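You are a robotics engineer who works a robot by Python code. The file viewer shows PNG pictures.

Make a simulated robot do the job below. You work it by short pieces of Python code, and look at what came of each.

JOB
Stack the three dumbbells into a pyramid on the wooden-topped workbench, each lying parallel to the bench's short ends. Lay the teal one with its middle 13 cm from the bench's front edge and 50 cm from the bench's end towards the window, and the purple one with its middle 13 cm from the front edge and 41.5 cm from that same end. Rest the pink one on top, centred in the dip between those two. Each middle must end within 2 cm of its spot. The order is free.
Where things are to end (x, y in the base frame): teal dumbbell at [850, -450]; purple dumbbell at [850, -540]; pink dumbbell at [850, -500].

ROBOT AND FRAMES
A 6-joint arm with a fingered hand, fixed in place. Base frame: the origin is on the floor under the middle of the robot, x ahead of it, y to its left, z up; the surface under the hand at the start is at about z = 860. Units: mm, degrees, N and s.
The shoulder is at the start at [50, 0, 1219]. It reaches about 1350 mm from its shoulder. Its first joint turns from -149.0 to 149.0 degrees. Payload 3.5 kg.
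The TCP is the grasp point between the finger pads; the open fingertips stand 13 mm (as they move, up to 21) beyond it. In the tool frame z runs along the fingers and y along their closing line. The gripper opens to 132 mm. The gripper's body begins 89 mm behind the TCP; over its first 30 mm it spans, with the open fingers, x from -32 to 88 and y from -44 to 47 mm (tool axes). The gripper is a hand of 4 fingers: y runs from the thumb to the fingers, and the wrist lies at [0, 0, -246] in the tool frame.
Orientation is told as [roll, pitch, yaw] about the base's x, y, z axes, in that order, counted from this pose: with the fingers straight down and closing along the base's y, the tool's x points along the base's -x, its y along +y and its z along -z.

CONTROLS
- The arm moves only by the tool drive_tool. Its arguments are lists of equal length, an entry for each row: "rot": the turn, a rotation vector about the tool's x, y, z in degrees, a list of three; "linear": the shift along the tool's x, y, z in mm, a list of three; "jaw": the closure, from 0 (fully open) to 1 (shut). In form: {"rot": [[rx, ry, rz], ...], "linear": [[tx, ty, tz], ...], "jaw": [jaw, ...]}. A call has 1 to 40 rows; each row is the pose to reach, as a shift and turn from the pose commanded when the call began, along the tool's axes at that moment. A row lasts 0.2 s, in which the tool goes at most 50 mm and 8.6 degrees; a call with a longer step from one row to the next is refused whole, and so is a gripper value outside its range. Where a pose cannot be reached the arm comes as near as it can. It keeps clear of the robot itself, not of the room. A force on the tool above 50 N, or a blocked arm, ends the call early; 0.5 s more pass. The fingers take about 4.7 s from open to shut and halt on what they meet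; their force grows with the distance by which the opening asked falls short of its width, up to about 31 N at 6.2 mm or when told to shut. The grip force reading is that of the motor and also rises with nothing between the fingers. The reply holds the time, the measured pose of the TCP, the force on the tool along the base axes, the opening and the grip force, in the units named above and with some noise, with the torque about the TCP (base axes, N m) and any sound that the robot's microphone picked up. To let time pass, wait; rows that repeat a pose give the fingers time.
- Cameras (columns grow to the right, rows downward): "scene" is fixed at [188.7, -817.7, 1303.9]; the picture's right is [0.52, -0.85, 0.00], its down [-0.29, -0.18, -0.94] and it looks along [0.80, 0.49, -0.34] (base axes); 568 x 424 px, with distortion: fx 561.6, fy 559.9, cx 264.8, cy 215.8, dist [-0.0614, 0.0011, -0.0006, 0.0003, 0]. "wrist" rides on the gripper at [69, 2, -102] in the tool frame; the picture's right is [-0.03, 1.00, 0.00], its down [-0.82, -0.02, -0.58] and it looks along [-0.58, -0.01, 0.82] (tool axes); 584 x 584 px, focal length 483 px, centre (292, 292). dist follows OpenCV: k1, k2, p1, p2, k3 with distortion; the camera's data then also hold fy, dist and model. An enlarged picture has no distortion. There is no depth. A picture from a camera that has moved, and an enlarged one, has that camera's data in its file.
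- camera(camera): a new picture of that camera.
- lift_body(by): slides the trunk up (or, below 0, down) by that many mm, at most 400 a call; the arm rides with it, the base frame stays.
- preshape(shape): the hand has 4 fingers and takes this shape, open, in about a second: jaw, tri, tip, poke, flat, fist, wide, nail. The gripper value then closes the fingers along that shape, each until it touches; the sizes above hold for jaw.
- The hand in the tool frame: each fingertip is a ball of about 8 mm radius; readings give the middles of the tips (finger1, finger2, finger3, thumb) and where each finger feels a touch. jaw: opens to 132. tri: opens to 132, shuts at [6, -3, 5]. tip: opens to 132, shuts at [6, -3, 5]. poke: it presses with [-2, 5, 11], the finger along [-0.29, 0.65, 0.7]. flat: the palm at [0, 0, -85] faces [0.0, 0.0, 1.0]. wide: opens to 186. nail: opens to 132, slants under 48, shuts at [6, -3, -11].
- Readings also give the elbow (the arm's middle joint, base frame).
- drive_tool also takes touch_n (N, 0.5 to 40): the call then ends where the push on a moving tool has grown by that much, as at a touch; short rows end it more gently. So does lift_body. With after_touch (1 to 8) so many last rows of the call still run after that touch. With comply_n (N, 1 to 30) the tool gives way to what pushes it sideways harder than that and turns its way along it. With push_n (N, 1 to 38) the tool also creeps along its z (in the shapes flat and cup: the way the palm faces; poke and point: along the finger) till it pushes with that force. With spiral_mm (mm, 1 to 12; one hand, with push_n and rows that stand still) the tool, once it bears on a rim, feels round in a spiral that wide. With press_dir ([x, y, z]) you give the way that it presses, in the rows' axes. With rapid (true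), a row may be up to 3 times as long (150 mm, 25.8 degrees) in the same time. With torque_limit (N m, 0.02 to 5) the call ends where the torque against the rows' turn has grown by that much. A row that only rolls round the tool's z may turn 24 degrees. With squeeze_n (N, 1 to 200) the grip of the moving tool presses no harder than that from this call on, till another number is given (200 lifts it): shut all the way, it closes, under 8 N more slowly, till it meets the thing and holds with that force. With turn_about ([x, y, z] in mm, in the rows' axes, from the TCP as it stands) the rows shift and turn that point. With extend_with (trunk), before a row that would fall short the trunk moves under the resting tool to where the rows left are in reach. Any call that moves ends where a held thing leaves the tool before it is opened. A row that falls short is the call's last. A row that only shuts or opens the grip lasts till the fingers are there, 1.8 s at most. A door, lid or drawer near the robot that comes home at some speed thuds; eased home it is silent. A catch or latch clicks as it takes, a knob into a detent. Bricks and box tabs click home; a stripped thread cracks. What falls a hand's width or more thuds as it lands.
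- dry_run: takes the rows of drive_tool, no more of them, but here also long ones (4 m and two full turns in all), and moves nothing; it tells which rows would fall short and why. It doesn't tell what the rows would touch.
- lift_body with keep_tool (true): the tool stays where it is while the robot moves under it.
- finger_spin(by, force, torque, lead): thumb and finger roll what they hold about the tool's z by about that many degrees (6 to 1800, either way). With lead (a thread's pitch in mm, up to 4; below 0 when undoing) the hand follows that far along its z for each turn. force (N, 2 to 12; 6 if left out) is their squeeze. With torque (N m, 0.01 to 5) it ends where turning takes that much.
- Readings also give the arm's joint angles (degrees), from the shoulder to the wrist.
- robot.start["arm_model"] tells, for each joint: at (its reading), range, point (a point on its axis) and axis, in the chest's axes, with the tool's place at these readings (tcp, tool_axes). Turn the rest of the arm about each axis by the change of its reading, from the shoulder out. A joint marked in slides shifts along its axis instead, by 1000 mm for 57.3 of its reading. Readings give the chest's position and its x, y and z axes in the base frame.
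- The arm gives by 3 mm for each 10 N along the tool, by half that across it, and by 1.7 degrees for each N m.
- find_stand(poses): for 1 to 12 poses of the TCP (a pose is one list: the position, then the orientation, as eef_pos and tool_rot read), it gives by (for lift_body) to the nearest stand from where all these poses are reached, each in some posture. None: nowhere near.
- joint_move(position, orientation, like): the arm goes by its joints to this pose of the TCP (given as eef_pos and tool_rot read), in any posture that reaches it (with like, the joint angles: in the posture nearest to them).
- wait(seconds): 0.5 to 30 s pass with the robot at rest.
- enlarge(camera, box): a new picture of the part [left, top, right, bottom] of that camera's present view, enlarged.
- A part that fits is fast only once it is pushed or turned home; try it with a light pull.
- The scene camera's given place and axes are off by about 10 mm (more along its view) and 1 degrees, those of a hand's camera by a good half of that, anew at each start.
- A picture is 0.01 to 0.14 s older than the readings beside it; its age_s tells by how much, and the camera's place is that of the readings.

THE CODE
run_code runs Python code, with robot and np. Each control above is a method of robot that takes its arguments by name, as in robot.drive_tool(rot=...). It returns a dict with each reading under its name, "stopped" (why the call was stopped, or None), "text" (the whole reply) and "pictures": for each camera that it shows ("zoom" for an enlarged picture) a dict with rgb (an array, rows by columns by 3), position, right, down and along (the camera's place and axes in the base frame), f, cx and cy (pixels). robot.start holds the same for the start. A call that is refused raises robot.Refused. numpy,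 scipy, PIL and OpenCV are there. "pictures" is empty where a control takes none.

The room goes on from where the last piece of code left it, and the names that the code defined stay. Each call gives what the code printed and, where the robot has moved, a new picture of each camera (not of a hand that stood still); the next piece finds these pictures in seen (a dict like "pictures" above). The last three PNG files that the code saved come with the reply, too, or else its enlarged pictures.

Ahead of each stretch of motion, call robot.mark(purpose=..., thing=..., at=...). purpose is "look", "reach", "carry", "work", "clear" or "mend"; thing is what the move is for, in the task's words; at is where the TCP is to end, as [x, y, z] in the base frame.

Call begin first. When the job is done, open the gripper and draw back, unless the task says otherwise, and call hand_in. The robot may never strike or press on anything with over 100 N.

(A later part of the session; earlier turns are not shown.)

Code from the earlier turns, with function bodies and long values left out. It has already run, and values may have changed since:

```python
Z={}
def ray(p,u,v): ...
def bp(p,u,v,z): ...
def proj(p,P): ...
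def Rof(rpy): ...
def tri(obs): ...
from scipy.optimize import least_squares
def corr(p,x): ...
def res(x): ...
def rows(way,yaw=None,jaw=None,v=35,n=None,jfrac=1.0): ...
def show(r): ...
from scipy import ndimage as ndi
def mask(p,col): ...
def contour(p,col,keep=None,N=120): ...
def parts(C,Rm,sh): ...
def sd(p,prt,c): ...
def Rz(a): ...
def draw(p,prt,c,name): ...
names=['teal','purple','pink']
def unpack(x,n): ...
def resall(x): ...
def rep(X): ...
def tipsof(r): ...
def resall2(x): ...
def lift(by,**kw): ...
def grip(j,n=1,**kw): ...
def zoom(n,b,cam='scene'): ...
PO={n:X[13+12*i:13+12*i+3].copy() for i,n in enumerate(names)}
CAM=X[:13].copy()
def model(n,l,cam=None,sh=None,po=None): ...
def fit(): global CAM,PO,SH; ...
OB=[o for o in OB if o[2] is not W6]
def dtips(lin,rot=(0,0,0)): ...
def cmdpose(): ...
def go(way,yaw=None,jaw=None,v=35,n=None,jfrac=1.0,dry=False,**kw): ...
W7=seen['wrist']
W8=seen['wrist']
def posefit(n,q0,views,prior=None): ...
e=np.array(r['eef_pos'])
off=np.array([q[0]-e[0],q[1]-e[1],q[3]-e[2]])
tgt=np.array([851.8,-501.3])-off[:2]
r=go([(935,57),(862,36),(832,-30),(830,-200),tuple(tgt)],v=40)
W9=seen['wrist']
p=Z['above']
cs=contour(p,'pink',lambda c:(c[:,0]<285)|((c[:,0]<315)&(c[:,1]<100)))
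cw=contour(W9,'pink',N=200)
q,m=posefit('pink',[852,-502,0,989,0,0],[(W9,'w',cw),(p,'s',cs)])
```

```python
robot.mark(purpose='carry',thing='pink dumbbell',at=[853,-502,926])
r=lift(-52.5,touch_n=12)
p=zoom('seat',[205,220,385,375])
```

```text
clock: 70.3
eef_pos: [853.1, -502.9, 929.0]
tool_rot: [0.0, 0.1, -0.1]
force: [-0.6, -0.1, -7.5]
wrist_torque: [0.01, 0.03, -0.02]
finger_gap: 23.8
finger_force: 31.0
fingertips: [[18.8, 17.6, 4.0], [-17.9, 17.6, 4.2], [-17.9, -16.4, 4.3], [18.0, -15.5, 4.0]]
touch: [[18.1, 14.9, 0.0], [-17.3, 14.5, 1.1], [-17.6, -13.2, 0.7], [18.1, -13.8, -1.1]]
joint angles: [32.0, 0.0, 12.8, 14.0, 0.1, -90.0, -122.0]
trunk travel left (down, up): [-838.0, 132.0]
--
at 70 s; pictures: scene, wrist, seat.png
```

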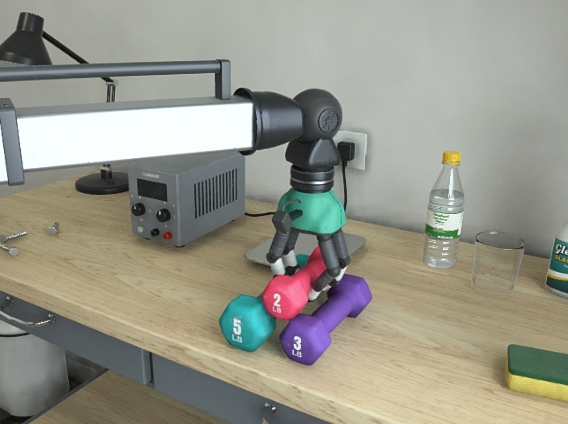

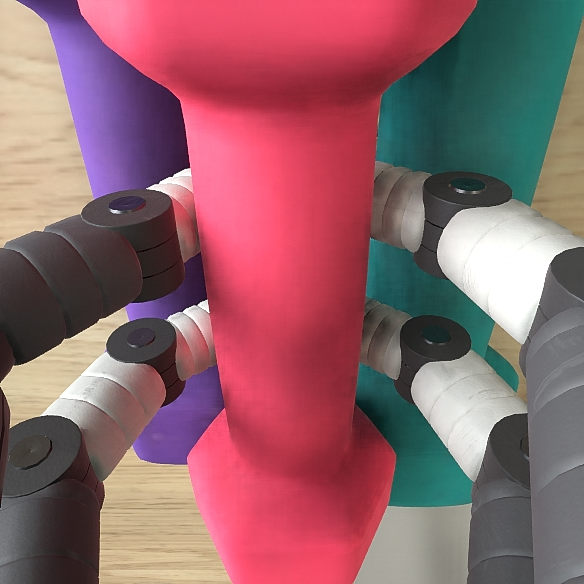

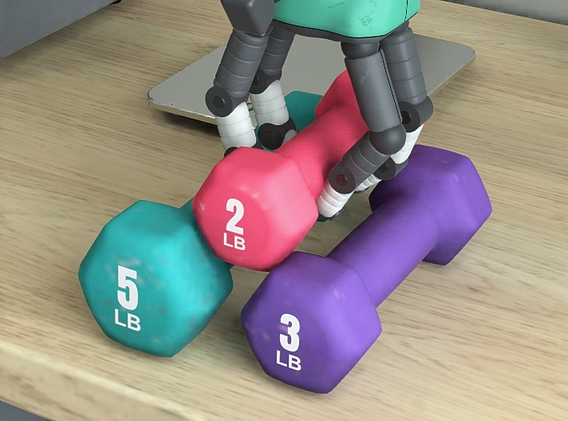

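```python
r=lift(-2)
p=zoom('seat',[205,220,385,375])
```

```text
clock: 71.0
eef_pos: [853.0, -501.6, 926.6]
tool_rot: [0.0, 0.1, 0.0]
force: [0.2, -0.6, 7.2]
wrist_torque: [0.0, 0.13, 0.01]
finger_gap: 24.2
finger_force: 31.2
fingertips: [[17.8, 16.5, 2.8], [-17.9, 16.4, 3.1], [-17.9, -16.4, 4.3], [18.0, -15.5, 4.0]]
touch: [[17.8, 14.1, 0.2], [-19.0, 12.5, 0.7], [-17.8, -12.3, 1.4], [18.5, -14.6, -1.5]]
joint angles: [31.9, 0.0, 12.8, 14.0, 0.0, -90.0, -122.0]
trunk travel left (down, up): [-836.0, 134.0]
--
at 71 s; pictures: scene, wrist, seat.png
```

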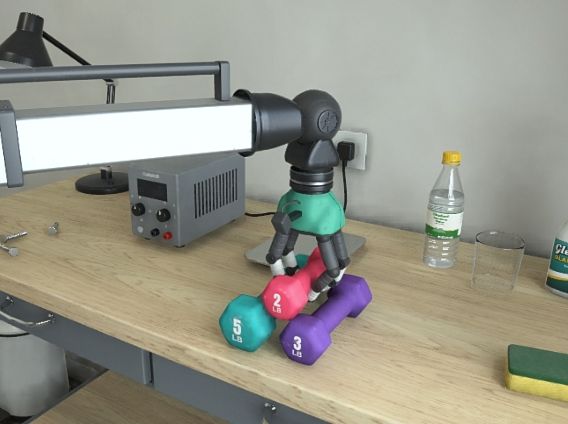

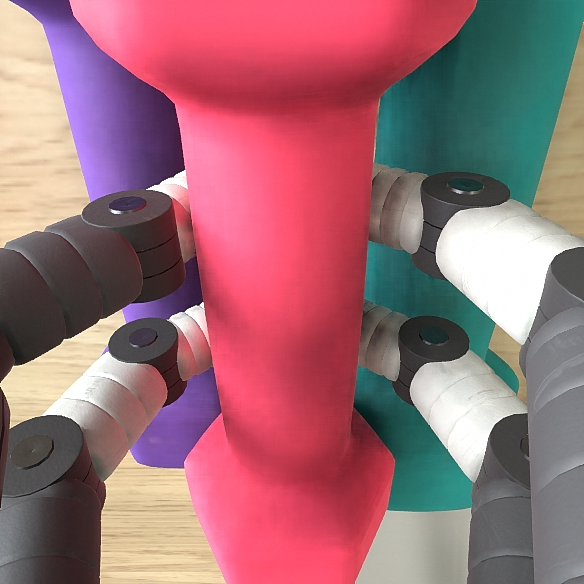

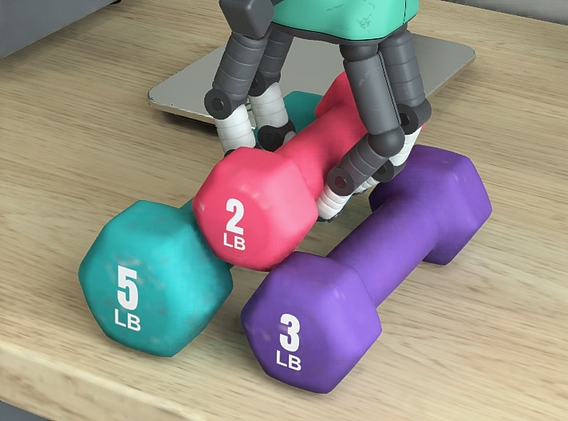

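```python
robot.mark(purpose='clear',thing='pink dumbbell',at=[853,-502,1045])
r=grip(.67)
```

```text
clock: 72.8
eef_pos: [853.8, -501.4, 926.3]
tool_rot: [0.0, 0.0, 0.0]
force: [0.0, 0.0, 1.3]
mean force: [0.18, 0.44, -0.7]
wrist_torque: [-0.04, 0.01, 0.0]
finger_gap: 44.5
finger_force: 0.1
fingertips: [[17.9, 28.4, 4.7], [-18.7, 28.6, 4.5], [-18.1, -30.2, 5.0], [18.2, -30.1, 5.7]]
joint angles: [31.9, 0.0, 12.8, 14.0, 0.0, -89.9, -122.0]
joints allow a turn about the tool's z of: [290.0, -50.0]
trunk travel left (down, up): [-838.0, 132.0]
--
at 73 s; pictures: scene, wrist
```

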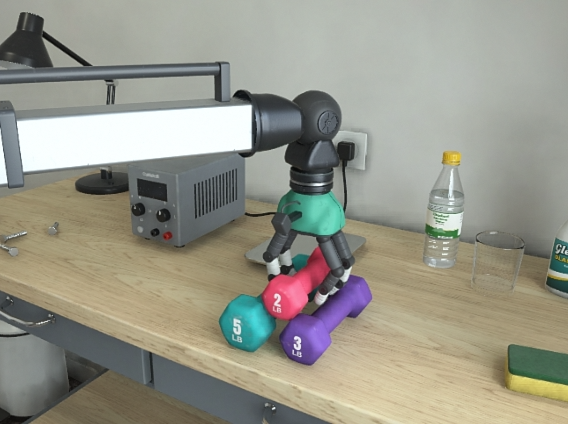

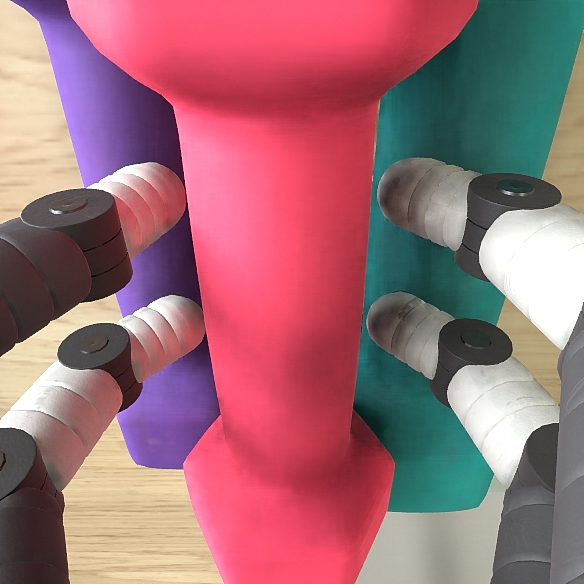

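```python
r=lift(122)
W10=robot.camera(camera='wrist')['pictures']['wrist'];p=zoom('final',[205,230,385,375])
def vis(p,n):
    others=np.zeros(p['rgb'].shape[:2],bool)
    for o in {'teal':['pink','purple'],'purple':['pink'],'pink':['purple']}[n]:others|=ndi.binary_dilation(mask(p,o),iterations=5)
    return contour(p,n,lambda c:~others[c[:,1].astype(int),c[:,0].astype(int)])
for n,q0 in dict(teal=[852,-454.7,0,894.4,0,0],purple=[851.6,-540.4,0,890,0,0],pink=[852,-502,0,937,0,0]).items():
    print(n,posefit(n,q0,[(p,'s',vis(p,n)),(W10,'w',contour(W10,n) if n=='pink' else vis(W10,n))]))
```

```text
clock: 74.6
eef_pos: [853.7, -500.8, 1049.2]
tool_rot: [0.0, 0.0, 0.0]
force: [0.1, -0.2, 0.8]
wrist_torque: [0.01, 0.0, 0.01]
finger_gap: 44.5
finger_force: 0.0
fingertips: [[17.9, 28.4, 4.7], [-17.7, 29.6, 4.5], [-18.1, -30.2, 5.0], [18.2, -30.1, 5.7]]
joint angles: [31.9, 0.0, 12.8, 14.0, 0.0, -89.9, -122.0]
trunk travel left (down, up): [-960.0, 10.0]
--
teal (array([ 852.7, -453.5,    0.2,  892.8,   -0.2,    0.7]), np.float64(0.5503367777655619))
purple (array([ 853.2, -539.2,   -0.2,  889.3,    0.3,   -0. ]), np.float64(0.5697762395860906))
pink (array([ 856.1, -500.6,   -0. ,  937.3,   -0.3,    0.3]), np.float64(0.8403800110612316))
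at 75 s; pictures: scene, wrist, final.png
```

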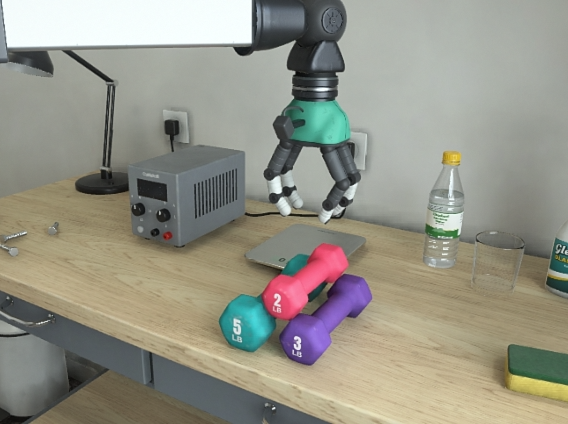

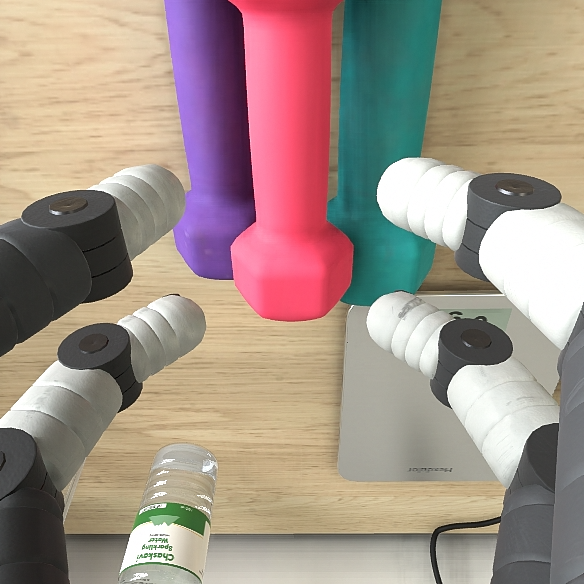

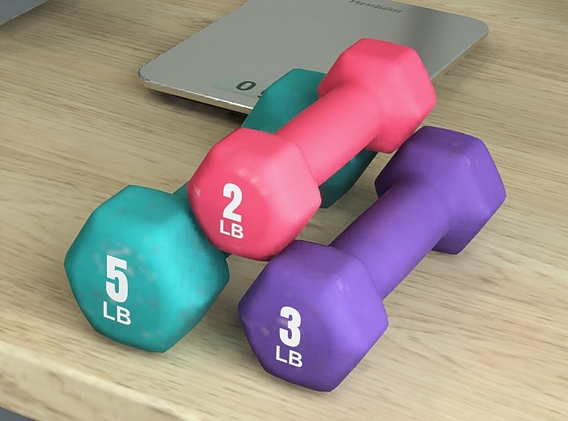

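```python
robot.mark(purpose='clear',thing='pink dumbbell',at=[755,-470,1049])
r=go([(755,-470)],jaw=0.,n=14)
p=zoom('final2',[205,230,385,375])
for n in names:print(n,np.array(ndi.center_of_mass(mask(p,n)))-ndi.center_of_mass(mask(Z['final'],n)))
W11=robot.camera(camera='wrist')['pictures']['wrist']
for n,q0 in dict(teal=[852,-454.7,0,894.4,0,0],purple=[851.6,-540.4,0,890,0,0],pink=[852,-502,0,937,0,0]).items():
    print(n,posefit(n,q0,[(p,'s',vis(p,n)),(W11,'w',vis(W11,n))]))
```

```text
clock: 77.7
eef_pos: [755.2, -470.2, 1049.1]
tool_rot: [0.0, 0.0, 0.0]
force: [0.2, -0.8, 0.4]
wrist_torque: [-0.04, 0.03, -0.03]
finger_gap: 130.2
finger_force: 0.0
fingertips: [[18.2, 74.2, 5.3], [-18.4, 73.5, 5.3], [-18.4, -73.6, 4.8], [18.4, -74.4, 4.9]]
joint angles: [33.7, 0.0, 10.0, 11.1, 0.1, -89.9, -123.8]
joints allow a turn about the tool's z of: [290.0, -40.0]
trunk travel left (down, up): [-960.0, 10.0]
--
teal [0. 0.]
purple [0. 0.]
pink [0. 0.]
teal (array([ 851.7, -454.1,    0.1,  893.5,    0.2,    0.5]), np.float64(0.5694605402318444))
purple (array([ 853.1, -539. ,   -0.3,  889.2,    0.1,   -0.1]), np.float64(0.9169964260204608))
pink (array([ 855.3, -500.6,   -0.1,  937.3,   -0.6,    0.3]), np.float64(1.4014581817885379))
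at 78 s; pictures: scene, wrist, final2.png
```

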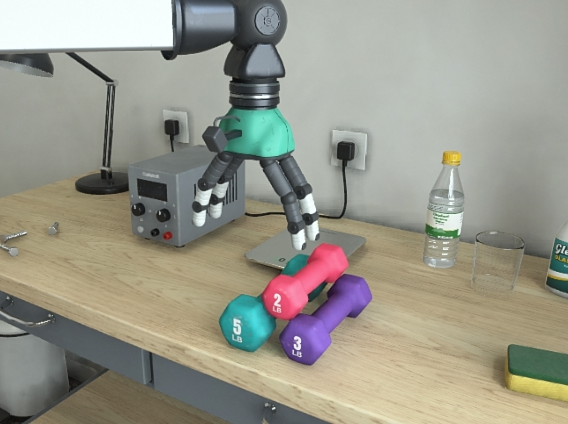

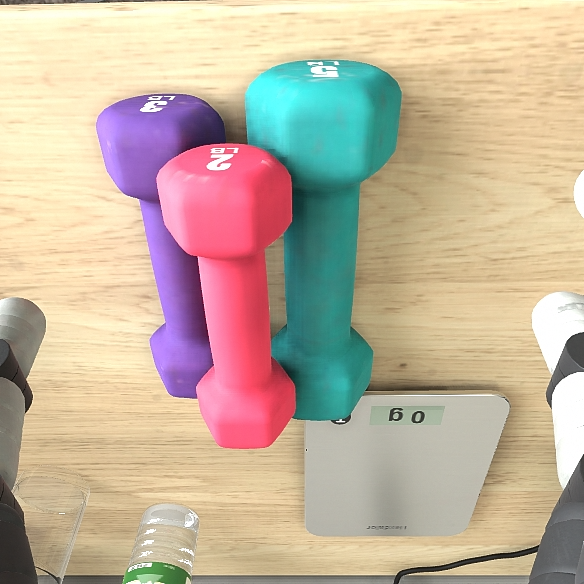

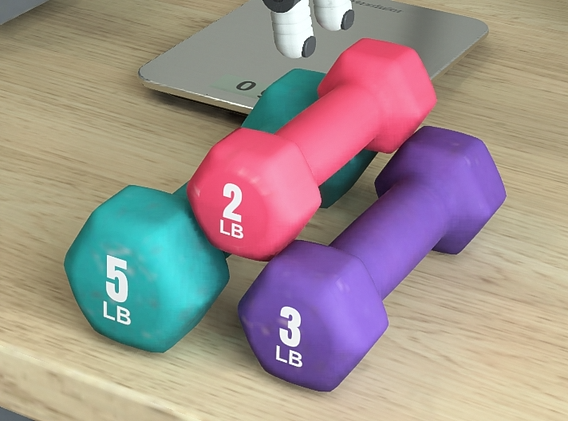

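Request:
hand_in()

```text
Handed in.
```

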